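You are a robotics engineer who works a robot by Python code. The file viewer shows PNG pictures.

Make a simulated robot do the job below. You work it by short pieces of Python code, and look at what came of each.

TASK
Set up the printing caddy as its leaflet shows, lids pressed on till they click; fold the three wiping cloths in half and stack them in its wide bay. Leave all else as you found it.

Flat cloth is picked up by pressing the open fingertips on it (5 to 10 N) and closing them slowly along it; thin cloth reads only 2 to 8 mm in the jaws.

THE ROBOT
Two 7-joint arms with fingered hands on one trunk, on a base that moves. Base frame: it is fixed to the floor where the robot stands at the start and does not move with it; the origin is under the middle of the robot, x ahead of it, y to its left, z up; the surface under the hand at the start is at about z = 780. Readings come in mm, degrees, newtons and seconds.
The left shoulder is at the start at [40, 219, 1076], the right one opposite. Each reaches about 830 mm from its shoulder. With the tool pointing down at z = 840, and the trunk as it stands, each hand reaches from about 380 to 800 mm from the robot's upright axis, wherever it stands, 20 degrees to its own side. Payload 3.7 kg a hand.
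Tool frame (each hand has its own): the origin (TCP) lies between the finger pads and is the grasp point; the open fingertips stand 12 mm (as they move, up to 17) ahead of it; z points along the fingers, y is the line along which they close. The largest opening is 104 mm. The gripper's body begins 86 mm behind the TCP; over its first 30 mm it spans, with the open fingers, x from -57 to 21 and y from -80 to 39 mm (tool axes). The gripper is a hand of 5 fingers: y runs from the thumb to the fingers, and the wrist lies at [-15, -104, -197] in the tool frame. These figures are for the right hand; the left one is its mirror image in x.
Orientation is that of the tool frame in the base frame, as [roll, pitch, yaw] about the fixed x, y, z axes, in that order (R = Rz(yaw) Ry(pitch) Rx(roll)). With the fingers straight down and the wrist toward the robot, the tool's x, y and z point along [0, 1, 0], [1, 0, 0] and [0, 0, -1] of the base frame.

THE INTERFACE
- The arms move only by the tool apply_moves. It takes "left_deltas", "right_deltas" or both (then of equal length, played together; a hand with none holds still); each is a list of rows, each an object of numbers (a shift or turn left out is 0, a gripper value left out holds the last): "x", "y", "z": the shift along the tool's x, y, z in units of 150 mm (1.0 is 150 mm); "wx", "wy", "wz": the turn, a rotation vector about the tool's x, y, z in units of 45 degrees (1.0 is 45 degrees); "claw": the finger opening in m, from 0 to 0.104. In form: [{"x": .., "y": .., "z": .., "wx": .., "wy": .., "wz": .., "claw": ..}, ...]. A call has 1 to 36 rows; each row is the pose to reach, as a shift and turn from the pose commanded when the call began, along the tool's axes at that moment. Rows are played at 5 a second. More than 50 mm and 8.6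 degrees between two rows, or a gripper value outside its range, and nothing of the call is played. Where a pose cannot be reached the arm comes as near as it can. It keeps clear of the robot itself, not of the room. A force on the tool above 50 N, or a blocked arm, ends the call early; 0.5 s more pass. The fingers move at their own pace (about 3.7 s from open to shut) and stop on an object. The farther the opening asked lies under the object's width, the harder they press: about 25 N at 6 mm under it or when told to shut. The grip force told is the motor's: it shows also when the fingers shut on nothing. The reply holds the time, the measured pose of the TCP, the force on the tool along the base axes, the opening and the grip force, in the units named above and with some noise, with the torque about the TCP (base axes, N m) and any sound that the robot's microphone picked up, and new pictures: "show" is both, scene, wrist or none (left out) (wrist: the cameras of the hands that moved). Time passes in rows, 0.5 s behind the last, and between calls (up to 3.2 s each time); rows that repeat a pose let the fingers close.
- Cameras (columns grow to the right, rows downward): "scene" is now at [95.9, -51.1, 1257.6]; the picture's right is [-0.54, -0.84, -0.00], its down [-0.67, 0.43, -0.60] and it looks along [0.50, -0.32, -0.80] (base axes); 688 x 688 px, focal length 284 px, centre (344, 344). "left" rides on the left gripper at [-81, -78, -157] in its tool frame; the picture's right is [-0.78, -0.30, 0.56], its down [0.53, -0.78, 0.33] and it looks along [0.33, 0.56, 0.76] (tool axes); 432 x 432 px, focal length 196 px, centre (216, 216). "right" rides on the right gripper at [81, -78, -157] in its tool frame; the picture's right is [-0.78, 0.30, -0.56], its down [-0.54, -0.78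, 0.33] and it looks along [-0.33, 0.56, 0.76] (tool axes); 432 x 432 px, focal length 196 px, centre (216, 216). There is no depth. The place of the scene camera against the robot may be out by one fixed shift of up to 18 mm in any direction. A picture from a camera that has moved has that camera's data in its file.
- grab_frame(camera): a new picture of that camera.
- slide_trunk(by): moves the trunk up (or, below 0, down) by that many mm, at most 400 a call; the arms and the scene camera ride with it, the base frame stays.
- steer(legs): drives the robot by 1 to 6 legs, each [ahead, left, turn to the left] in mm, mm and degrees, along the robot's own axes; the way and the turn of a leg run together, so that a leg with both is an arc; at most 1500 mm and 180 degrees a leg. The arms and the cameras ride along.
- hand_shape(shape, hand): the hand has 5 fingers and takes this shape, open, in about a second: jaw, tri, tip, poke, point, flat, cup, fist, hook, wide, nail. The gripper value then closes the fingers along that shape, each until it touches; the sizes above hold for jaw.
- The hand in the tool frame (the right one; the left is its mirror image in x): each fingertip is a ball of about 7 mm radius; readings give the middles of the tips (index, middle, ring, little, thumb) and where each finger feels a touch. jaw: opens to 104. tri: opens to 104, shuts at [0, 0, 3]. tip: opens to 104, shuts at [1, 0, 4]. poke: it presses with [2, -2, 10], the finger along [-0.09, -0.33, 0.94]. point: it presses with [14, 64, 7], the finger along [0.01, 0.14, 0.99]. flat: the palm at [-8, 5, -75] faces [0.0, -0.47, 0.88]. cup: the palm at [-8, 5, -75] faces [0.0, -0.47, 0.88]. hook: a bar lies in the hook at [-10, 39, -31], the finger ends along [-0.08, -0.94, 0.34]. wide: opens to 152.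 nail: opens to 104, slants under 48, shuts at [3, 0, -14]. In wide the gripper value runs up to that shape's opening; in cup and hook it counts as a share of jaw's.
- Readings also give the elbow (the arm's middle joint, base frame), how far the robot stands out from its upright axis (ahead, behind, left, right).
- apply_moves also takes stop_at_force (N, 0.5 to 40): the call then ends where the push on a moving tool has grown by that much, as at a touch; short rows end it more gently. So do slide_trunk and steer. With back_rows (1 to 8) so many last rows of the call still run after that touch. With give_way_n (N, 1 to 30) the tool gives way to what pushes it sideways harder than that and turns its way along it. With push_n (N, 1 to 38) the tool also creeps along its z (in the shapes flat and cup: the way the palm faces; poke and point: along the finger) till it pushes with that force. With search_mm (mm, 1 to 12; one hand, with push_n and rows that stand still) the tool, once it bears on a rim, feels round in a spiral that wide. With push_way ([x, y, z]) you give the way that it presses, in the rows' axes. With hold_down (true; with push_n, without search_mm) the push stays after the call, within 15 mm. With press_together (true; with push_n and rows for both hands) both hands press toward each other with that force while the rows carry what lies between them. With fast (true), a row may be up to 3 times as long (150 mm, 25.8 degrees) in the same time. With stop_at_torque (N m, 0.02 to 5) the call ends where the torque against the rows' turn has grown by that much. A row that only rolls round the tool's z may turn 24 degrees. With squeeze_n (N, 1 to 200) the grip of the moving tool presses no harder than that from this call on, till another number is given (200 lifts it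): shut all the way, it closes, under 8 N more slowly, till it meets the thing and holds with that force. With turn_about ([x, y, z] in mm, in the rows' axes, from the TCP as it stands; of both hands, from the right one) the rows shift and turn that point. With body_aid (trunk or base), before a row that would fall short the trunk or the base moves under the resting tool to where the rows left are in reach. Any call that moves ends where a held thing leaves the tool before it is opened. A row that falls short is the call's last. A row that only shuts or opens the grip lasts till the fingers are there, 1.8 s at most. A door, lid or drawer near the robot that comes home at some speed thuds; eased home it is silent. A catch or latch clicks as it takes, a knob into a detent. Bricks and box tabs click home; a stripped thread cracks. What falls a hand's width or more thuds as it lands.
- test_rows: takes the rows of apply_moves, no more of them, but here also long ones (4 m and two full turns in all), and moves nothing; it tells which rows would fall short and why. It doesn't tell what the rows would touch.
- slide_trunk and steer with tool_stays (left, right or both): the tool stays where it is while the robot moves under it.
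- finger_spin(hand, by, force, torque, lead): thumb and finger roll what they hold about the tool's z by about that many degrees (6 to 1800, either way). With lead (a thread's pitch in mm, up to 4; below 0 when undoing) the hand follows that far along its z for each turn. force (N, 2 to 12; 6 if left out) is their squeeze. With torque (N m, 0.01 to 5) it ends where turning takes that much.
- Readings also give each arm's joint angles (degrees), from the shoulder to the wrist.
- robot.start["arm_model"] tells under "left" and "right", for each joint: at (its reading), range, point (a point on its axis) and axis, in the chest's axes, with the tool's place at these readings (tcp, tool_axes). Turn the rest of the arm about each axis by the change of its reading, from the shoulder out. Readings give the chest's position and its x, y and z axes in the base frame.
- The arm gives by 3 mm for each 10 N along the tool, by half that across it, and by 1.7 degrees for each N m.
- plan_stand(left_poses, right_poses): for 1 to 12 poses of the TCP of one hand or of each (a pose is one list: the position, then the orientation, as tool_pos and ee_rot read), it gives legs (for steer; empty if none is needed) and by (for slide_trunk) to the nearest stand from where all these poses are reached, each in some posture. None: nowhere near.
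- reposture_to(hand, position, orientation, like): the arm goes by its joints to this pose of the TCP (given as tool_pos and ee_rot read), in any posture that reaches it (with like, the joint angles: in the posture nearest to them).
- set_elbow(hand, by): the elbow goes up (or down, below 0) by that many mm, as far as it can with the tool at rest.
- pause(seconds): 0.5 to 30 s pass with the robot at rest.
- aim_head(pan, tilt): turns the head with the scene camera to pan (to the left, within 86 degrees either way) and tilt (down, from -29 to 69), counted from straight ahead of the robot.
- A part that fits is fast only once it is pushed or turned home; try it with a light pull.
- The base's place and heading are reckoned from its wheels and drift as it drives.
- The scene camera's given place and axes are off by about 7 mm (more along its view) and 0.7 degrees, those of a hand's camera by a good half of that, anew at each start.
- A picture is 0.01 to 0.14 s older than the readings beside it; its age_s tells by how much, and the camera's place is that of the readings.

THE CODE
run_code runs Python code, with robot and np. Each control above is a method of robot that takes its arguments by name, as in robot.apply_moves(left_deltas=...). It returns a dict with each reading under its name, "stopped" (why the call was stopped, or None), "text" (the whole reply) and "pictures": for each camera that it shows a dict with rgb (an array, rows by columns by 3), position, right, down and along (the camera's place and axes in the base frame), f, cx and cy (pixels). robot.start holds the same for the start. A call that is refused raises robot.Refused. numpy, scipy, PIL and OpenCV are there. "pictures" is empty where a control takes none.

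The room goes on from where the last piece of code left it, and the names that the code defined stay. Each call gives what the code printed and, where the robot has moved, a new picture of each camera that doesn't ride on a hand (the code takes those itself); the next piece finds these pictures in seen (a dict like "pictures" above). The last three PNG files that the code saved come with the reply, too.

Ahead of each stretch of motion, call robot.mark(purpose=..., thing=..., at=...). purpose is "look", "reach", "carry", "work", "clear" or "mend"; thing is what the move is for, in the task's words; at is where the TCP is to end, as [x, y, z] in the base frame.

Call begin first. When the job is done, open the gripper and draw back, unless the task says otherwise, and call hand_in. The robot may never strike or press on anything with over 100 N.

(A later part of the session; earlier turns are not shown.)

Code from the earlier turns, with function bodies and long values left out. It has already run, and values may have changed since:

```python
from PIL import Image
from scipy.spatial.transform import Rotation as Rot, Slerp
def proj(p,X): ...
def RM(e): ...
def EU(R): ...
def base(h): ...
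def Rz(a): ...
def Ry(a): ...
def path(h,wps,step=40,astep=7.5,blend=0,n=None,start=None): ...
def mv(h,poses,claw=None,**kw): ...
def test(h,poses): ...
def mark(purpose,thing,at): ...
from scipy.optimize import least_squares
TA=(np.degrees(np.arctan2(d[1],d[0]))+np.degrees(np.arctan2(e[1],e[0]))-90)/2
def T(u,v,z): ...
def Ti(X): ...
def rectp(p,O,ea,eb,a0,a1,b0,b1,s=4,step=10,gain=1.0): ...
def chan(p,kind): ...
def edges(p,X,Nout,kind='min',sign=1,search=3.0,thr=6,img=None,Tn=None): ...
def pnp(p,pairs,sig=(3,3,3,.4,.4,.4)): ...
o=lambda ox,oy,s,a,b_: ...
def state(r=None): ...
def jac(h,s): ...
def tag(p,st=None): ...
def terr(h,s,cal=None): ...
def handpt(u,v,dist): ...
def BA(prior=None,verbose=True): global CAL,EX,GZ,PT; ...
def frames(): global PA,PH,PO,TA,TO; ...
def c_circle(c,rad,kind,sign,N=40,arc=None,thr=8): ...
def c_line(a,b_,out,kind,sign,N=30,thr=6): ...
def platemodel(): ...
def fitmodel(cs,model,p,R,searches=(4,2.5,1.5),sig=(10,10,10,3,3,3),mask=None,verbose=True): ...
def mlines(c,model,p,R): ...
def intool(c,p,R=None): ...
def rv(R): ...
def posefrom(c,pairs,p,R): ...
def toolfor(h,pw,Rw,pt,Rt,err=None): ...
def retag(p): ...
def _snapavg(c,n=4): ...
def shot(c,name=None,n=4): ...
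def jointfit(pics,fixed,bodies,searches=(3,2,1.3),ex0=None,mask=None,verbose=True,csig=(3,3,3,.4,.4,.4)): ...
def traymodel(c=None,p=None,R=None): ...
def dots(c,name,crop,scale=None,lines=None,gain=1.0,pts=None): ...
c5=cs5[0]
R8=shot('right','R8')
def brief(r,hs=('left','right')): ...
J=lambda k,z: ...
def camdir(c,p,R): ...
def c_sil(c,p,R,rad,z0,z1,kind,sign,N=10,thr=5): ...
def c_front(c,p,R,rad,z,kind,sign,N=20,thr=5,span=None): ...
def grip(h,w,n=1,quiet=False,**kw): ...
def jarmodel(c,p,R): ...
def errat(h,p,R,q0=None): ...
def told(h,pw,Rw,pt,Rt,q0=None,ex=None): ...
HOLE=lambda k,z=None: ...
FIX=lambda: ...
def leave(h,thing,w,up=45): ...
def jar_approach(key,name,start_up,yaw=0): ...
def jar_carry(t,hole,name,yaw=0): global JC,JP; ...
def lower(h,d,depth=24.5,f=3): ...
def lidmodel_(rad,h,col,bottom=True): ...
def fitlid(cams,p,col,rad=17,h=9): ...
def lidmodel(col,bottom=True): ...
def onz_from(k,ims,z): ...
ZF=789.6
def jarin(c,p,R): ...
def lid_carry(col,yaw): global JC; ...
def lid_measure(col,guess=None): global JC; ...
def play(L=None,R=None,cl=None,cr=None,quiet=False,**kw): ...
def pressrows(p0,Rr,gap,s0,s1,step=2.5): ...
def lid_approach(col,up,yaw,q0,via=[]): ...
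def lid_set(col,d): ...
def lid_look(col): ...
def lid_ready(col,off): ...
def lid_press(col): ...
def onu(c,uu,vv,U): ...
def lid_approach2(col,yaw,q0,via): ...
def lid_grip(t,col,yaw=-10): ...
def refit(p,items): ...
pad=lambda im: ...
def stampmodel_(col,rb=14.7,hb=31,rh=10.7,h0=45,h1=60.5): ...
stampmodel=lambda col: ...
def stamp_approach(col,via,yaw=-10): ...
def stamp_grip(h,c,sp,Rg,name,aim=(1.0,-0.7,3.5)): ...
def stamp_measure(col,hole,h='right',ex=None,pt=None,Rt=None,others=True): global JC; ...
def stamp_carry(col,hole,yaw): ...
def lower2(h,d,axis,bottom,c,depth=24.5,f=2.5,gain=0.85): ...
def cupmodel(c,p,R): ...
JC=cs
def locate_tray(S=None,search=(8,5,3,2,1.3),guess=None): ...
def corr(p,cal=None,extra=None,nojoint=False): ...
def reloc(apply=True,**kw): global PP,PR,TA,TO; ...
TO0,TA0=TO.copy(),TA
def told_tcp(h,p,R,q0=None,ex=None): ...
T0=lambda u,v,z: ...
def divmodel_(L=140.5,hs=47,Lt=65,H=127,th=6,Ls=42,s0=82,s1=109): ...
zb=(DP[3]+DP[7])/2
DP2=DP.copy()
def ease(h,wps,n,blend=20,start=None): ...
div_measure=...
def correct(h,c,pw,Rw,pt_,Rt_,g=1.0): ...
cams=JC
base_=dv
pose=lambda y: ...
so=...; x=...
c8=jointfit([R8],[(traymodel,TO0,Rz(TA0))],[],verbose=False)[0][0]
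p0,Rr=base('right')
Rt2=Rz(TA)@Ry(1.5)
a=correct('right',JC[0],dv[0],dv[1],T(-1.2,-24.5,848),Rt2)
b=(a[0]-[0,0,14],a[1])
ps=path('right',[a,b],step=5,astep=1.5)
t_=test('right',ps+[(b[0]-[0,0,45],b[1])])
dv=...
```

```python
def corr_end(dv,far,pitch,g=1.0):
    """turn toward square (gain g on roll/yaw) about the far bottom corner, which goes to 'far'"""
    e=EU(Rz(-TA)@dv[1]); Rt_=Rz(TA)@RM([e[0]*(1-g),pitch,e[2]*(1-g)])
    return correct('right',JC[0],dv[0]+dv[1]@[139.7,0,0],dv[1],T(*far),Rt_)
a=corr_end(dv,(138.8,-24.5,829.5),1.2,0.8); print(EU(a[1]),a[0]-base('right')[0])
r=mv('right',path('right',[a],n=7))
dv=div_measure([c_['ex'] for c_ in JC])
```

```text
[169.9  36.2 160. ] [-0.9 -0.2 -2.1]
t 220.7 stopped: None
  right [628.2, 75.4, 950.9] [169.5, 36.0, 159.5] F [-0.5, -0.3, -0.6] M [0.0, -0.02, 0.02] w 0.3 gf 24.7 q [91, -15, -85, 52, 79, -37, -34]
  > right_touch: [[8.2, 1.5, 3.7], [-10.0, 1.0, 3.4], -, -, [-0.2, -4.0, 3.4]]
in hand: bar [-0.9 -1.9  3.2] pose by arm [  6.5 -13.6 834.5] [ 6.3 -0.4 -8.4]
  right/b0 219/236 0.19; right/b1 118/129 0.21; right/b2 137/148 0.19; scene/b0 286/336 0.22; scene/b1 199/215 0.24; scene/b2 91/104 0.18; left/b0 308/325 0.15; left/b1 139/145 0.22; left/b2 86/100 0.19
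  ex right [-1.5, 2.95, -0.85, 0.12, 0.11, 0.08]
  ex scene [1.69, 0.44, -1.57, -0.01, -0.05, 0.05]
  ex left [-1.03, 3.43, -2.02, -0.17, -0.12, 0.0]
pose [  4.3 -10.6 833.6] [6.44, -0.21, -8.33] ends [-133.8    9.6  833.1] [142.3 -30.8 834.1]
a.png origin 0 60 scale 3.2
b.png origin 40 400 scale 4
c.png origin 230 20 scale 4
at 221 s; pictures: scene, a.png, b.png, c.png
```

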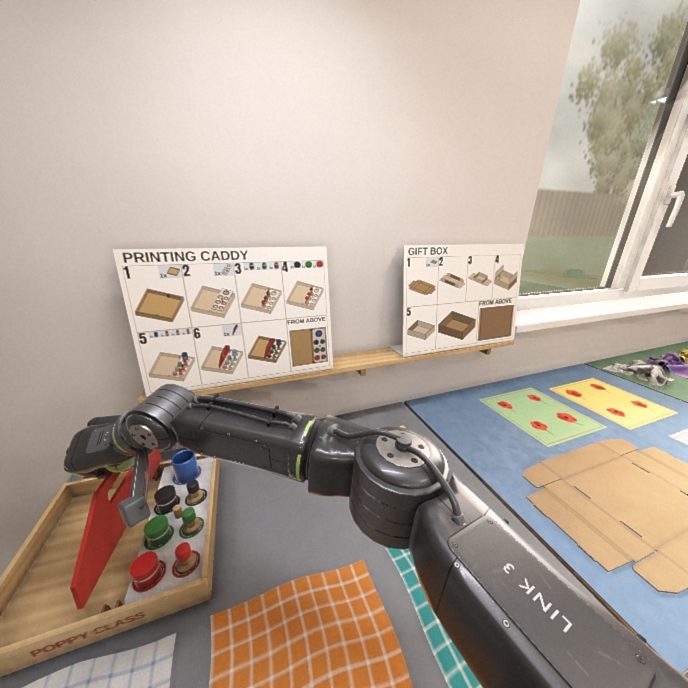

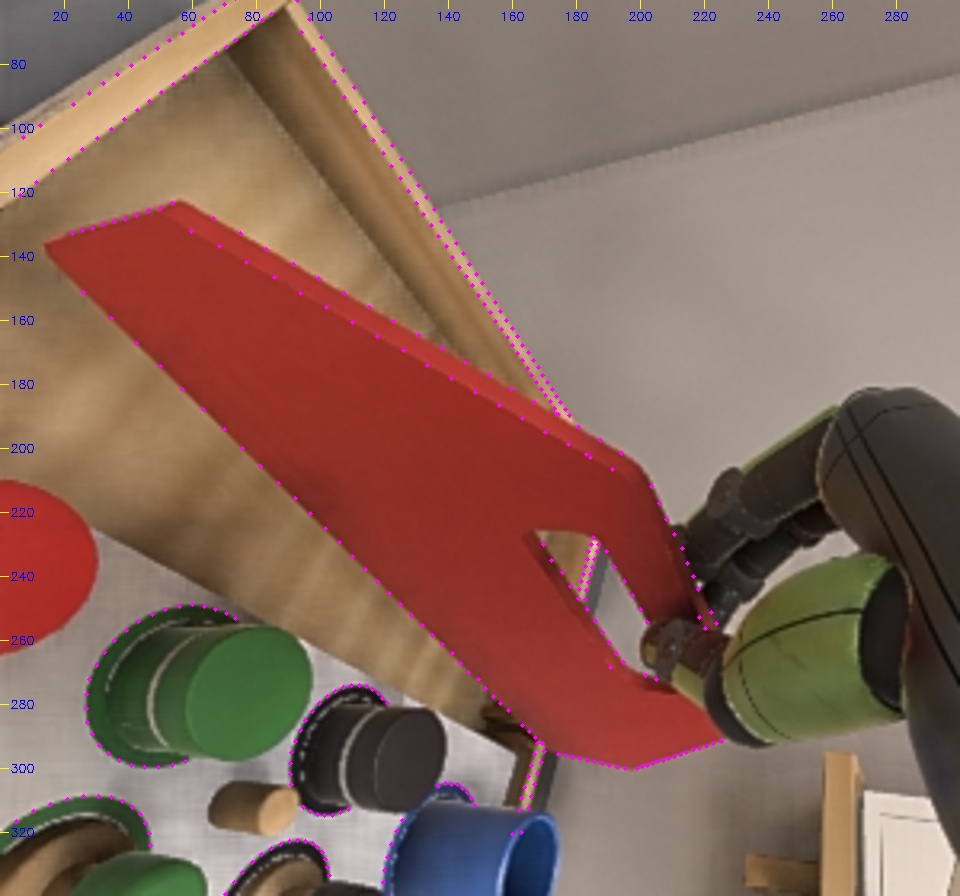

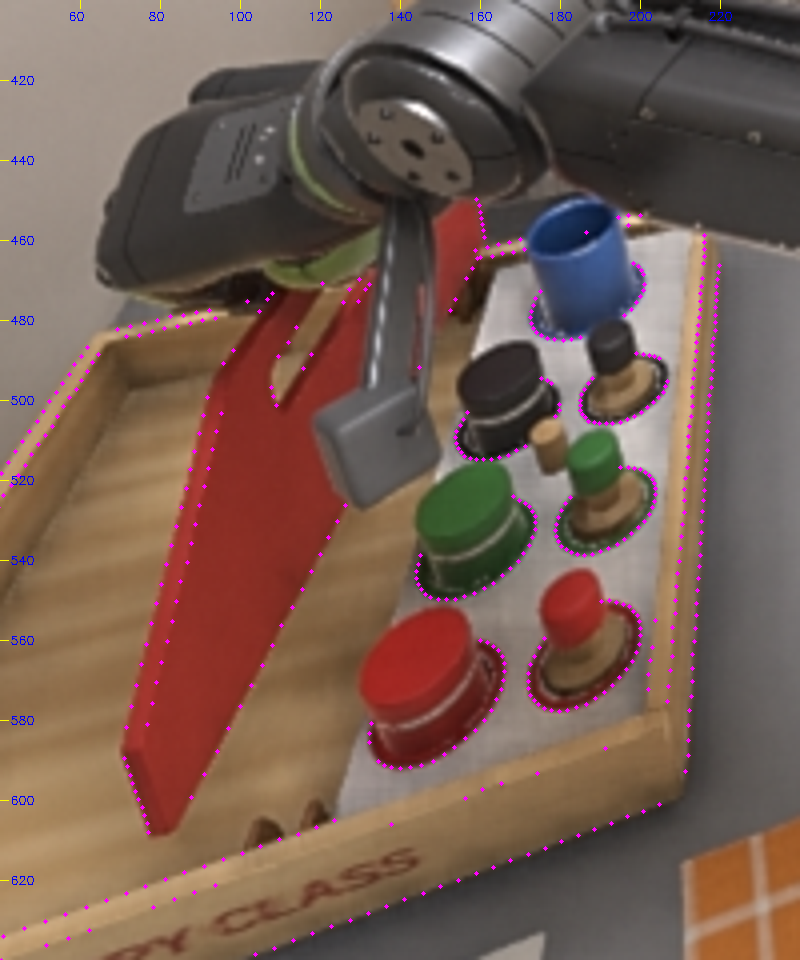

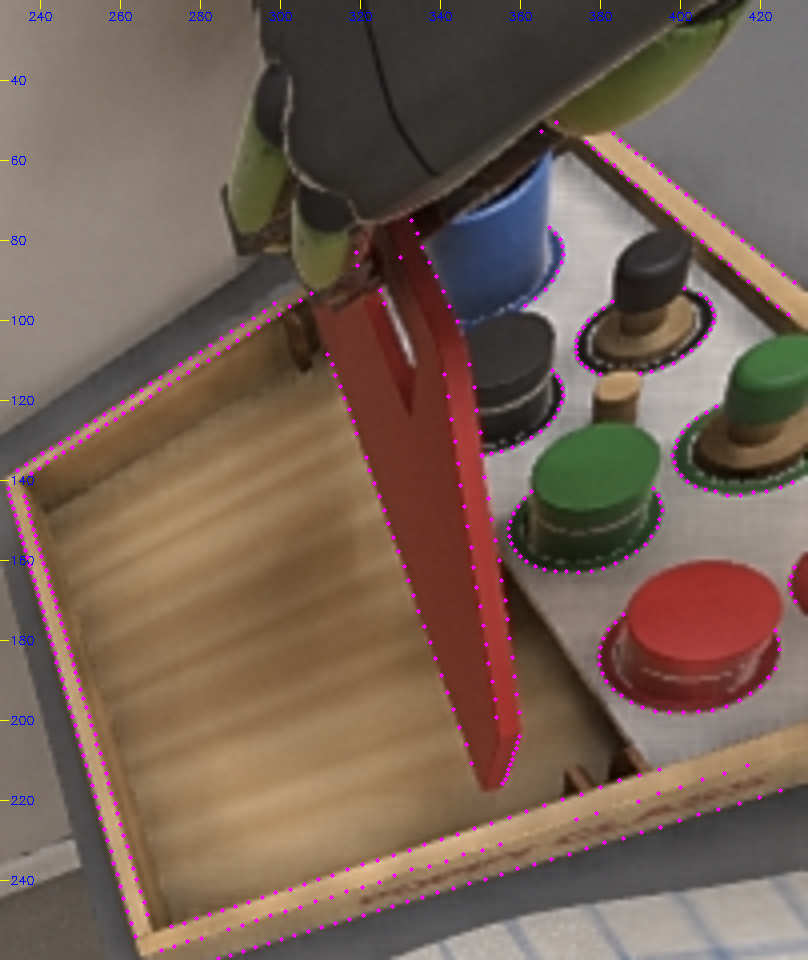

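```python
a=correct('right',JC[0],dv[0],dv[1],T(0,-24.5,831),Rz(TA)); print(EU(a[1]),a[0]-base('right')[0])
ps=path('right',[a],n=8)
t_=test('right',ps+[(a[0]-[0,0,43],a[1])])
r=mv('right',ps+[a]*3,claw=0,squeeze_n=10); print(r['right_fingertips'])
dv=div_measure([c_['ex'] for c_ in JC])
```

```text
[177.8  35.9 173. ] [-2.3 -0.6 -2. ]
every row is in reach
right fingertips at the last pose, as now bent (base frame): [[623.0, 81.0, 898.0], [637.0, 79.0, 909.0], [607.0, 70.0, 974.0], [614.0, 67.0, 985.0], [627.0, 65.0, 904.0]]
t 223.0 stopped: None
  right [626.3, 74.3, 948.5] [177.7, 35.7, 172.4] F [-0.6, -0.3, -0.6] M [0.02, -0.07, 0.0] w 0.3 gf 9.8 q [91, -19, -83, 43, 92, -44, -56]
  > right_mean force: [-0.45, -0.42, -0.7]
  > right_touch: [[7.2, 2.4, 4.1], [-7.5, 1.6, 4.1], -, -, [0.7, -4.9, 3.3]]
[[7.9, 7.7, 4.3], [-8.5, 5.5, 3.7], [-24.7, -4.1, -65.3], [-36.7, -6.1, -71.9], [1.0, -10.5, 3.4]]
in hand: bar [ 1.1 -2.1  3.7] pose by arm [ -2.3 -28.5 830.1] [-0.5  1.6 -0.1]
  right/b0 213/233 0.20; right/b1 127/144 0.22; right/b2 138/152 0.22; scene/b0 297/338 0.23; scene/b1 197/219 0.24; scene/b2 93/103 0.18; left/b0 319/344 0.16; left/b1 108/115 0.23; left/b2 104/107 0.22
  ex right [-1.58, 3.09, -0.7, 0.16, 0.1, 0.11]
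  ex scene [2.65, -0.35, -0.98, 0.02, 0.04, 0.11]
  ex left [-1.0, 3.2, -1.88, -0.14, -0.09, 0.02]
pose [ -4.6 -25.1 829.2] [-0.18, 1.58, -0.08] ends [-144.1  -24.9  833. ] [134.8 -25.3 825.4]
a.png origin 0 60 scale 3.2
b.png origin 40 400 scale 4
c.png origin 230 20 scale 4
at 223 s; pictures: scene, a.png, b.png, c.png
```

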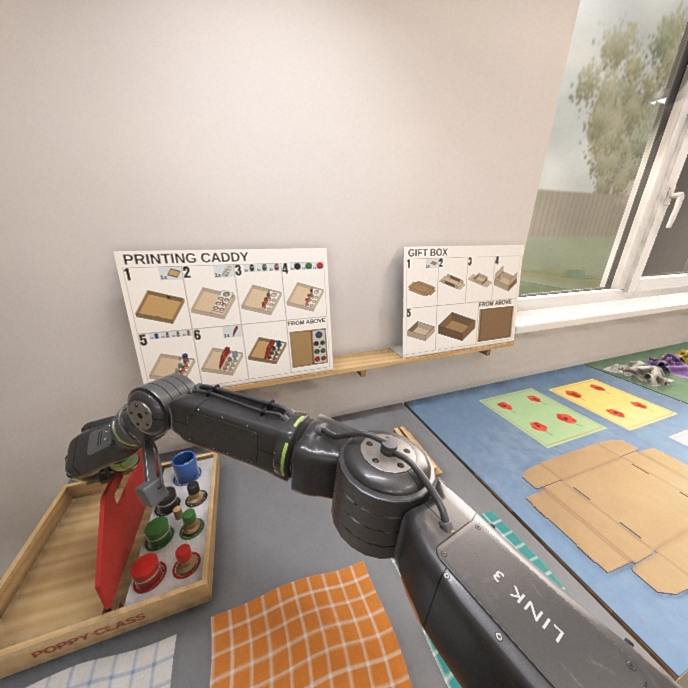

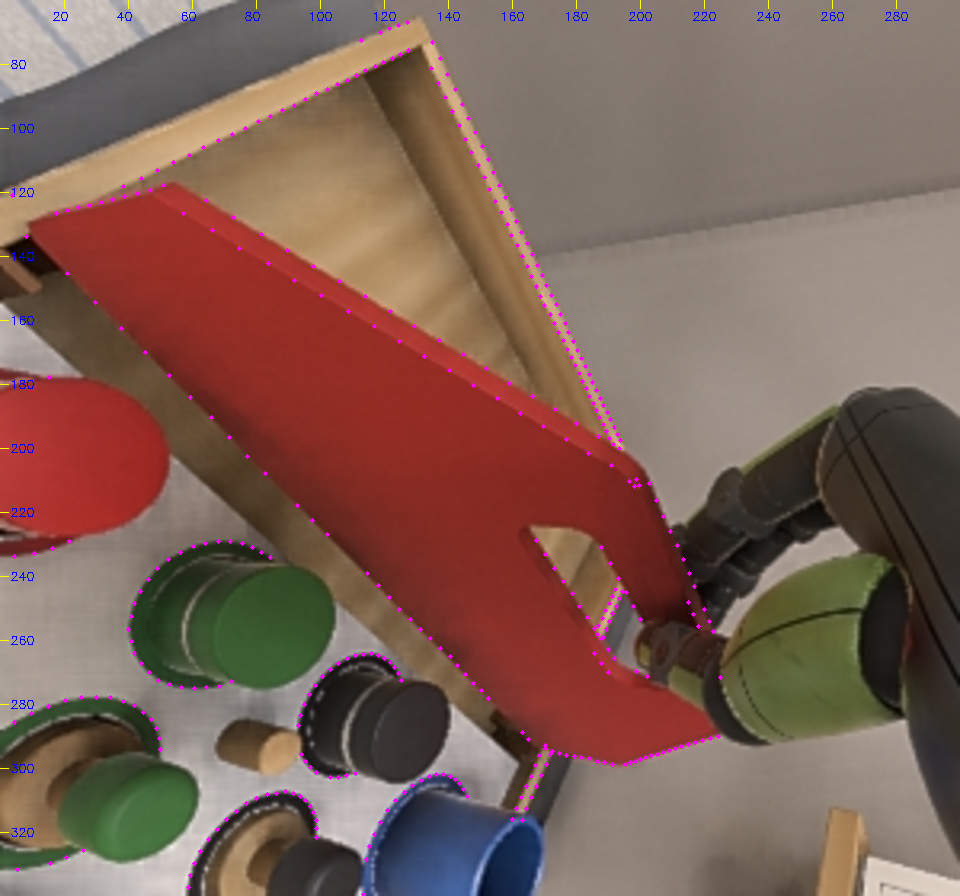

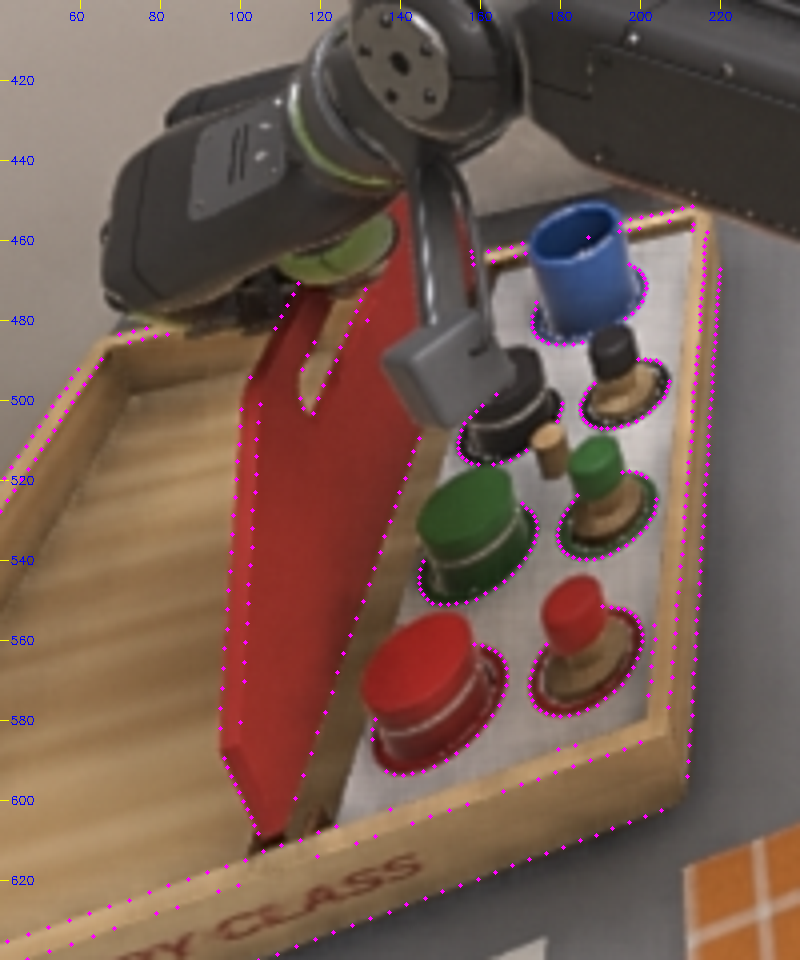

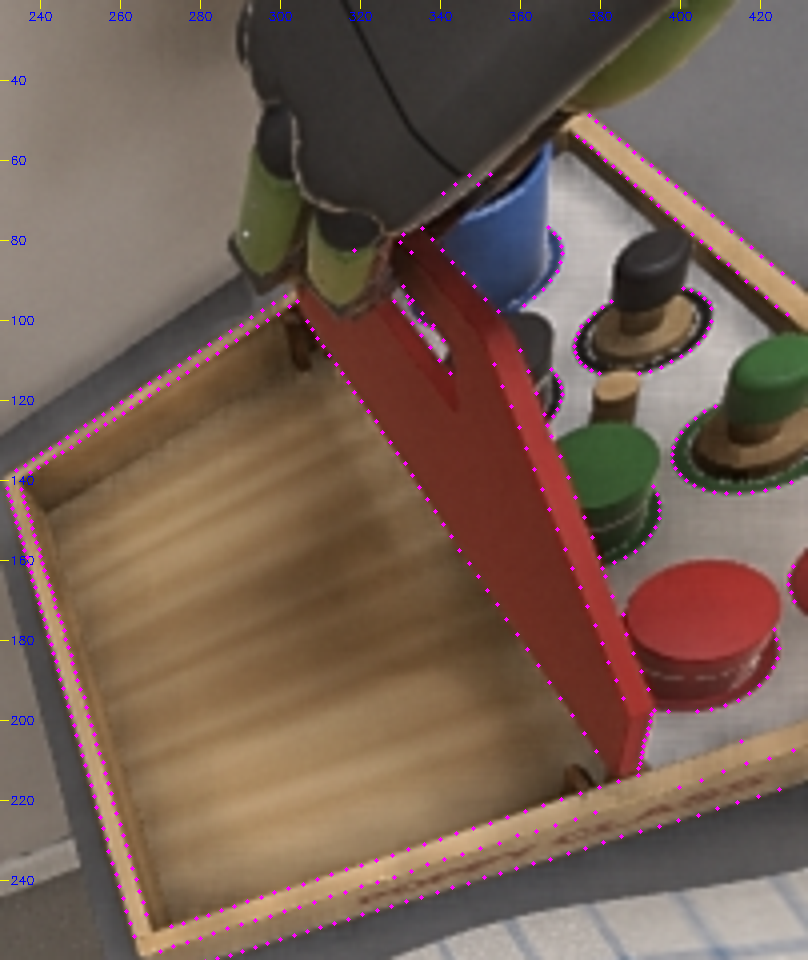

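```python
p0,Rr=base('right'); E=Rz(TA)
mark('carry','handle divider',p0+E@[4,0.5,-39])
r=mv('right',[(p0+E@d_,Rr) for d_ in([2.8,0.5,0],[3.0,0.5,-2.5],[3.2,0.5,-5.5])],stop_at_force=2)
dv=div_measure([c_['ex'] for c_ in JC])
```

```text
t 224.0 stopped: None
  right [629.1, 73.7, 943.6] [177.7, 35.7, 172.4] F [-0.7, -0.2, -0.7] M [-0.01, -0.08, -0.02] w 0.0 gf 9.8 q [91, -20, -83, 42, 92, -44, -57]
  > right_touch: [[8.4, 2.2, 4.2], [-8.6, 1.5, 3.9], -, -, [0.8, -4.7, 3.9]]
in hand: bar [ 0.7 -2.2  3.8] pose by arm [  1.4 -28.  825.4] [-0.2  1.4  0.5]
  right/b0 217/246 0.20; right/b1 124/146 0.22; right/b2 127/147 0.22; scene/b0 309/344 0.23; scene/b1 196/215 0.25; scene/b2 78/94 0.22; left/b0 312/324 0.16; left/b1 104/115 0.21; left/b2 105/108 0.20
  ex right [-1.58, 3.23, -0.77, 0.16, 0.08, 0.08]
  ex scene [2.76, -0.23, -0.91, 0.02, 0.04, 0.1]
  ex left [-1.21, 2.97, -1.68, -0.09, -0.09, 0.05]
pose [ -0.8 -24.5 824.5] [0.17, 1.37, 0.58] ends [-140.3  -25.9  827.8] [138.6 -23.1 821.2]
a.png origin 0 60 scale 3.2
b.png origin 40 400 scale 4
c.png origin 230 20 scale 4
at 224 s; pictures: scene, a.png, b.png, c.png
```

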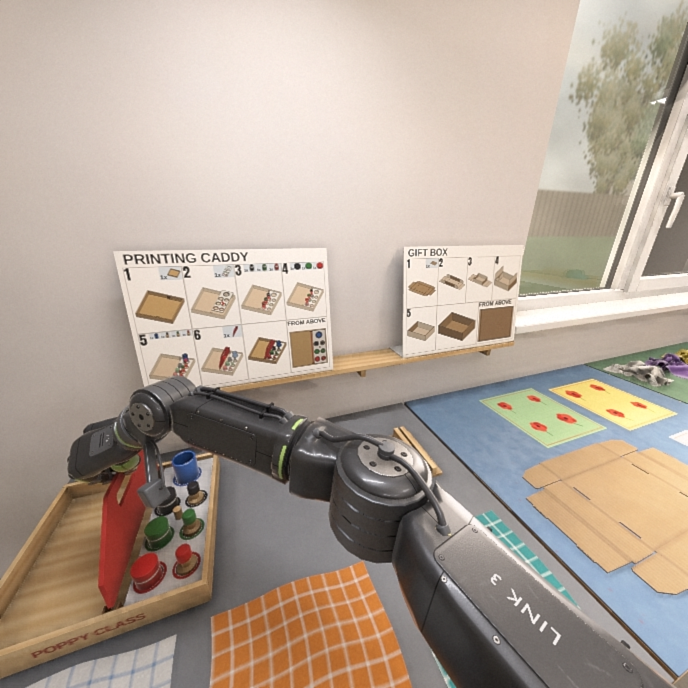

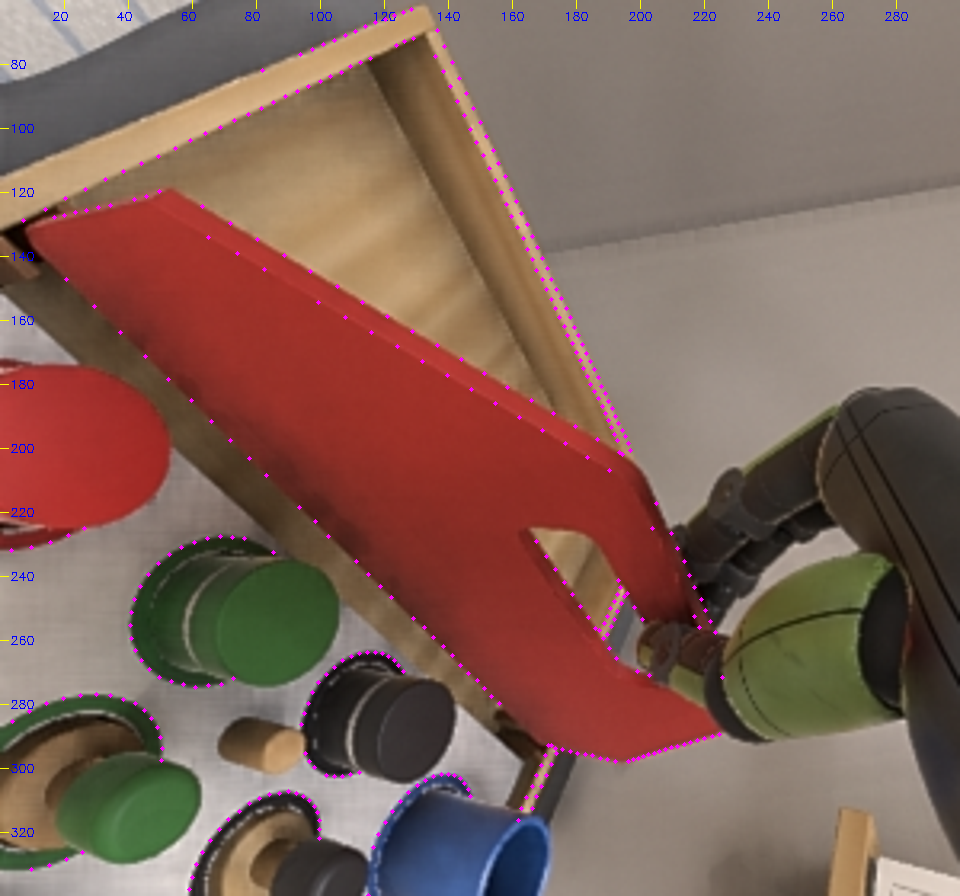

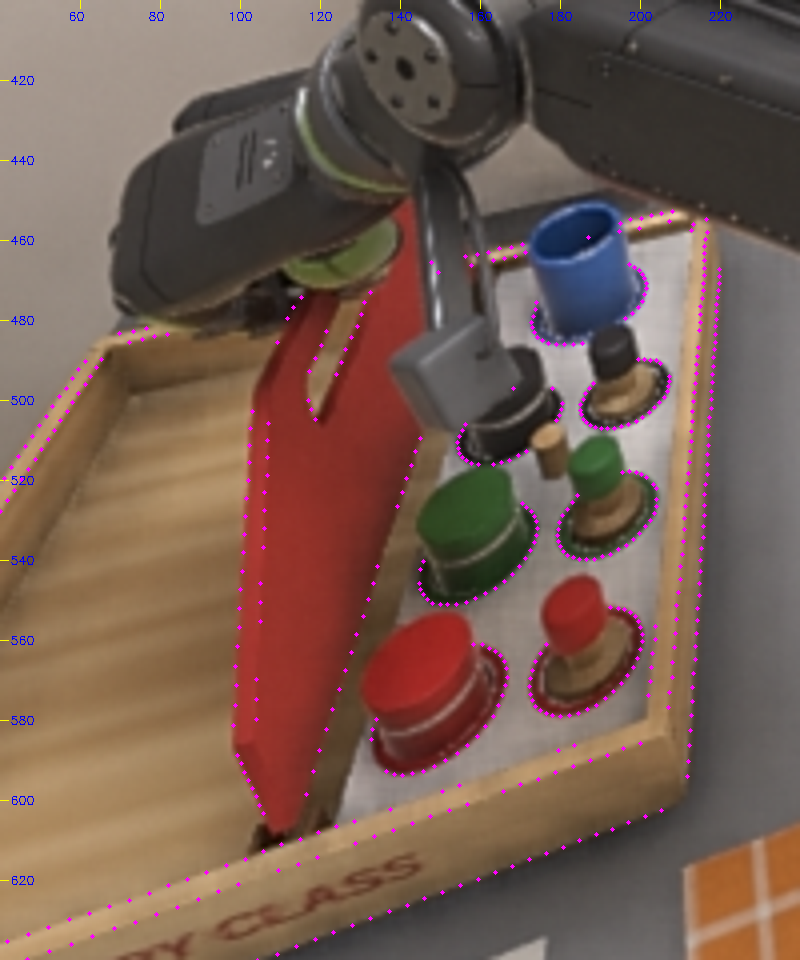

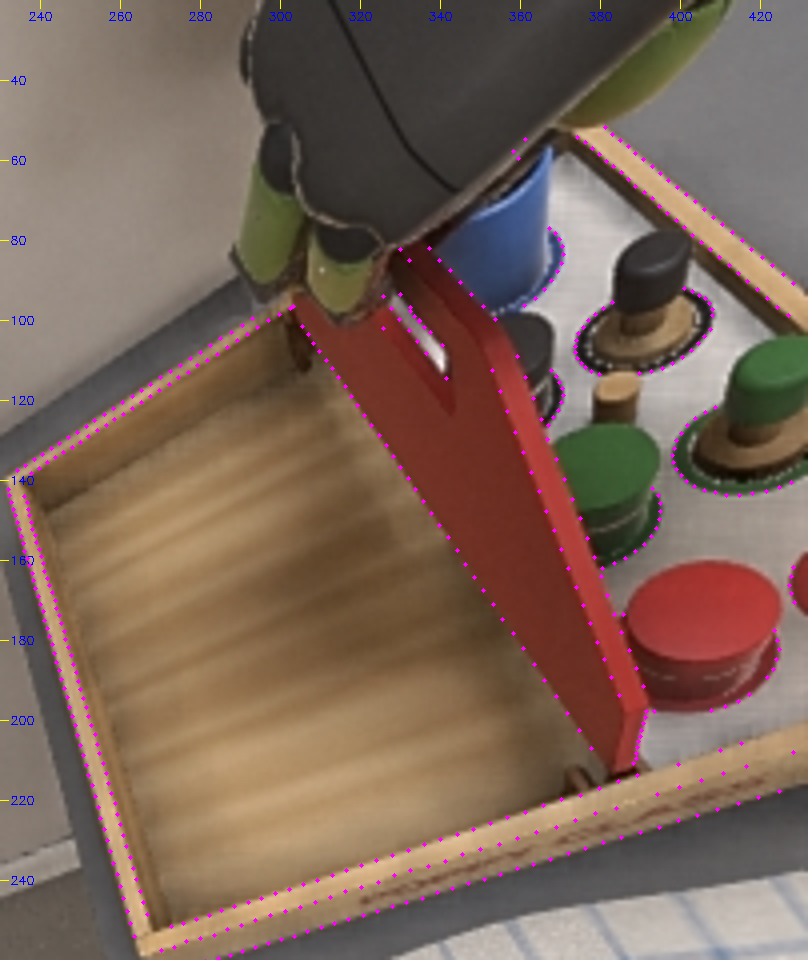

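```python
p0,Rr=base('right')
r=mv('right',[(p0+E@d_,Rr) for d_ in([0.8,0.1,-1.5],[1.0,0.2,-4],[1.0,0.2,-6.5],[1.0,0.2,-9],[1.0,0.2,-12])],stop_at_force=2)
dv=div_measure([c_['ex'] for c_ in JC])
n_=Ti(dv[0]+dv[1]@[-139.7,0,0]); f_=Ti(dv[0]+dv[1]@[139.7,0,0])
if r['stopped'] is None and max(n_[2],f_[2])<819 and abs(n_[1]+24.5)<2.5 and abs(f_[1]+24.5)<2.5:
    p0,Rr=base('right'); D=Ti(dv[0])[2]-ZF
    r=mv('right',[(p0-[0.5*min(1,s/D),0,s],Rr) for s in(4,9,14,18,D-1,D+1.5,D+4,D+6.5,D+9)],stop_at_force=5)
    print('sank',p0[2]-r['right_tool_pos'][2],'expected',D)
    dv=div_measure([c_['ex'] for c_ in JC])
```

```text
t 225.4 stopped: None
  right [630.8, 74.2, 931.4] [177.7, 35.6, 172.4] F [-0.5, -0.4, -0.1] M [0.01, -0.04, -0.02] w 0.0 gf 10.3 q [89, -20, -83, 41, 91, -44, -58]
  > right_touch: [[8.8, 2.2, 4.1], [-9.7, 2.3, 4.0], -, -, [-0.3, -4.4, 4.0]]
in hand: bar [ 0.3 -2.1  4.1] pose by arm [ -5.7 -32.9 813.9] [-2.6  6.   2. ]
  right/b0 239/252 0.19; right/b1 122/142 0.21; right/b2 110/145 0.22; scene/b0 277/326 0.23; scene/b1 180/204 0.24; scene/b2 74/94 0.23; left/b0 295/309 0.15; left/b1 101/110 0.22; left/b2 102/104 0.23
  ex right [-1.55, 3.16, -0.74, 0.18, 0.03, 0.1]
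  ex scene [2.94, -0.43, -0.63, 0.04, 0.08, 0.1]
  ex left [-1.02, 3.32, -1.88, -0.17, -0.08, 0.01]
pose [ -7.6 -28.9 812.8] [-2.11, 5.59, 2.04] ends [-146.3  -33.9  826.4] [131.2 -24.  799.2]
a.png origin 0 60 scale 3.2
b.png origin 40 400 scale 4
c.png origin 230 20 scale 4
at 225 s; pictures: scene, a.png, b.png, c.png
```

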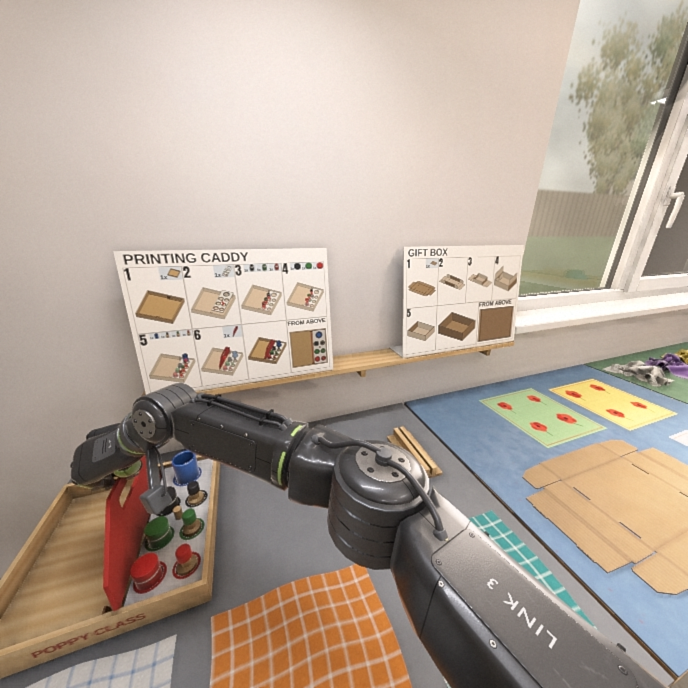

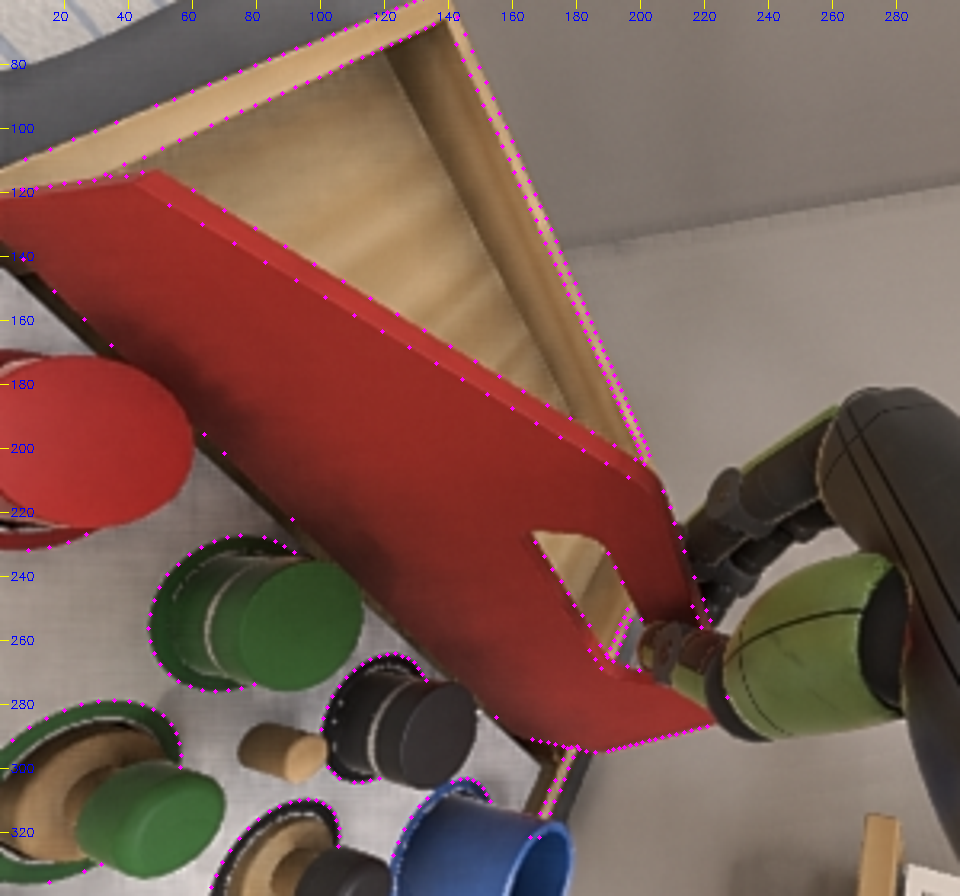

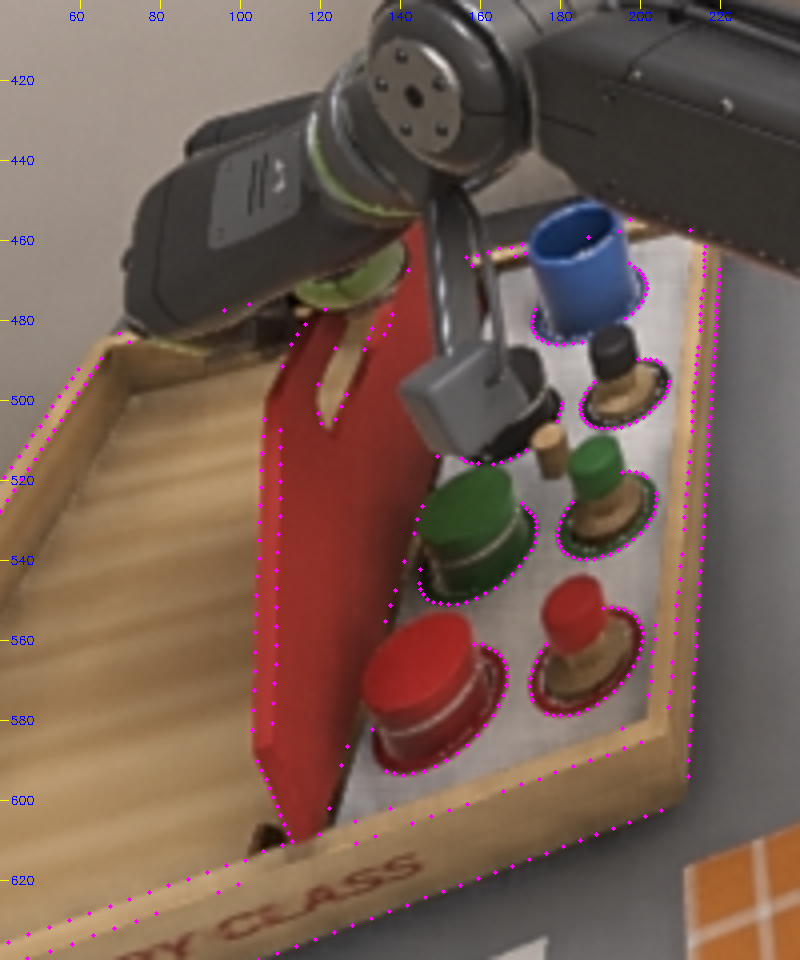

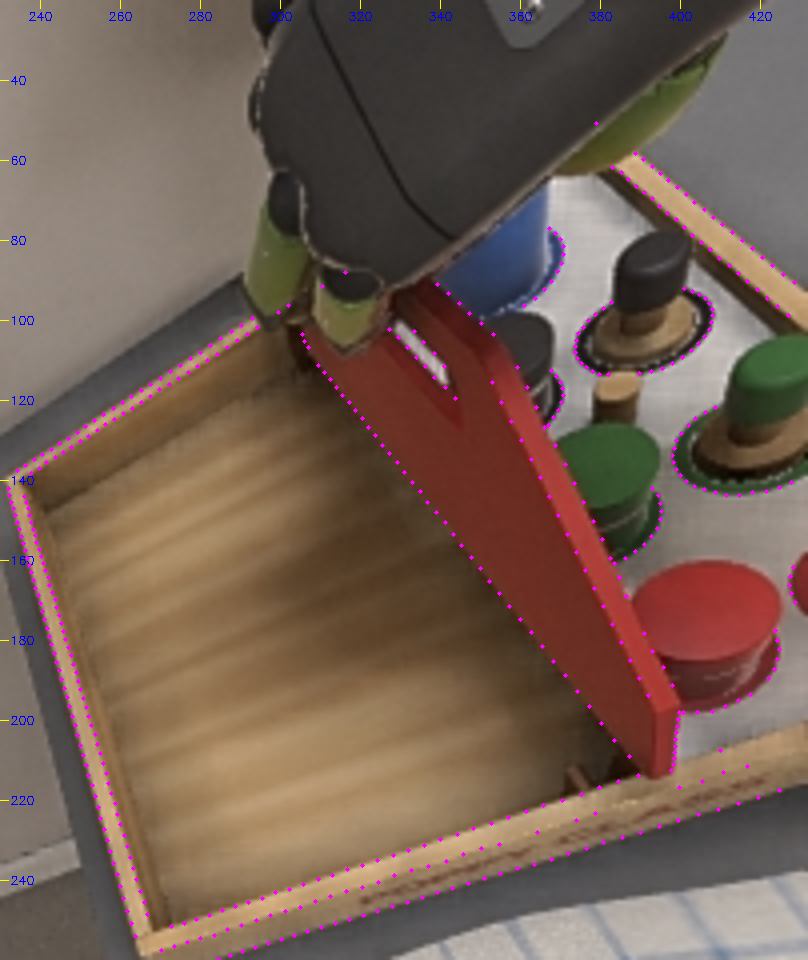

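```python
def step_far(dv,far,pitch,g=0.9,hand_pitch=0.0,extra_yaw=0):
    e=EU(Rz(-TA)@dv[1]); Rt_=Rz(TA)@RM([0,pitch,0]); pin=T(*far)+Rt_@[-139.7,0,zb]; pin0=dv[0]+dv[1]@[0,0,zb]
    Q=Rz(TA)@RM([-g*e[0],hand_pitch,-g*e[2]+extra_yaw])@Rz(-TA); p0,Rr=base('right'); arm=JC[0]['tp']-pin0
    return p0+(pin-pin0)+(Q@arm-arm),Q@Rr
a=step_far(dv,(134.5,-24.3,795),6.4); print(Rz(-TA)@(a[0]-base('right')[0]),EU(a[1]))
mark('mend','handle divider',a[0])
ps=path('right',[a],n=5)
r=mv('right',ps,stop_at_force=3)
dv=div_measure([c_['ex'] for c_ in JC])
```

```text
[ 5.1 -0.2 -2.2] [175.5  36.  169.8]
t 226.9 stopped: None
  right [635.8, 73.4, 929.8] [175.3, 36.2, 169.4] F [-0.9, -0.4, -0.5] M [0.01, -0.08, -0.02] w 1.1 gf 10.3 q [89, -19, -83, 42, 90, -41, -56]
  > right_touch: [[8.4, 2.2, 2.7], [-8.9, 2.5, 3.9], -, -, [0.8, -4.2, 3.2]]
in hand: bar [ 0.3 -1.9  3.5] pose by arm [ -1.2 -32.4 812.8] [-2.6  6.2  1.8]
  right/b0 234/258 0.20; right/b1 113/131 0.20; right/b2 111/145 0.23; scene/b0 276/331 0.22; scene/b1 185/201 0.23; scene/b2 77/86 0.22; left/b0 295/303 0.15; left/b1 107/115 0.23; left/b2 99/107 0.24
  ex right [-1.61, 3.21, -0.81, 0.14, 0.05, 0.07]
  ex scene [2.77, -0.33, -0.91, 0.04, 0.05, 0.09]
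  ex left [-1.08, 3.13, -1.75, -0.12, -0.09, 0.03]
pose [ -3.1 -28.5 811.7] [-2.18, 5.88, 1.8] ends [-141.8  -32.9  826. ] [135.6 -24.2 797.4]
a.png origin 0 60 scale 3.2
b.png origin 40 400 scale 4
c.png origin 230 20 scale 4
at 227 s; pictures: scene, a.png, b.png, c.png
```

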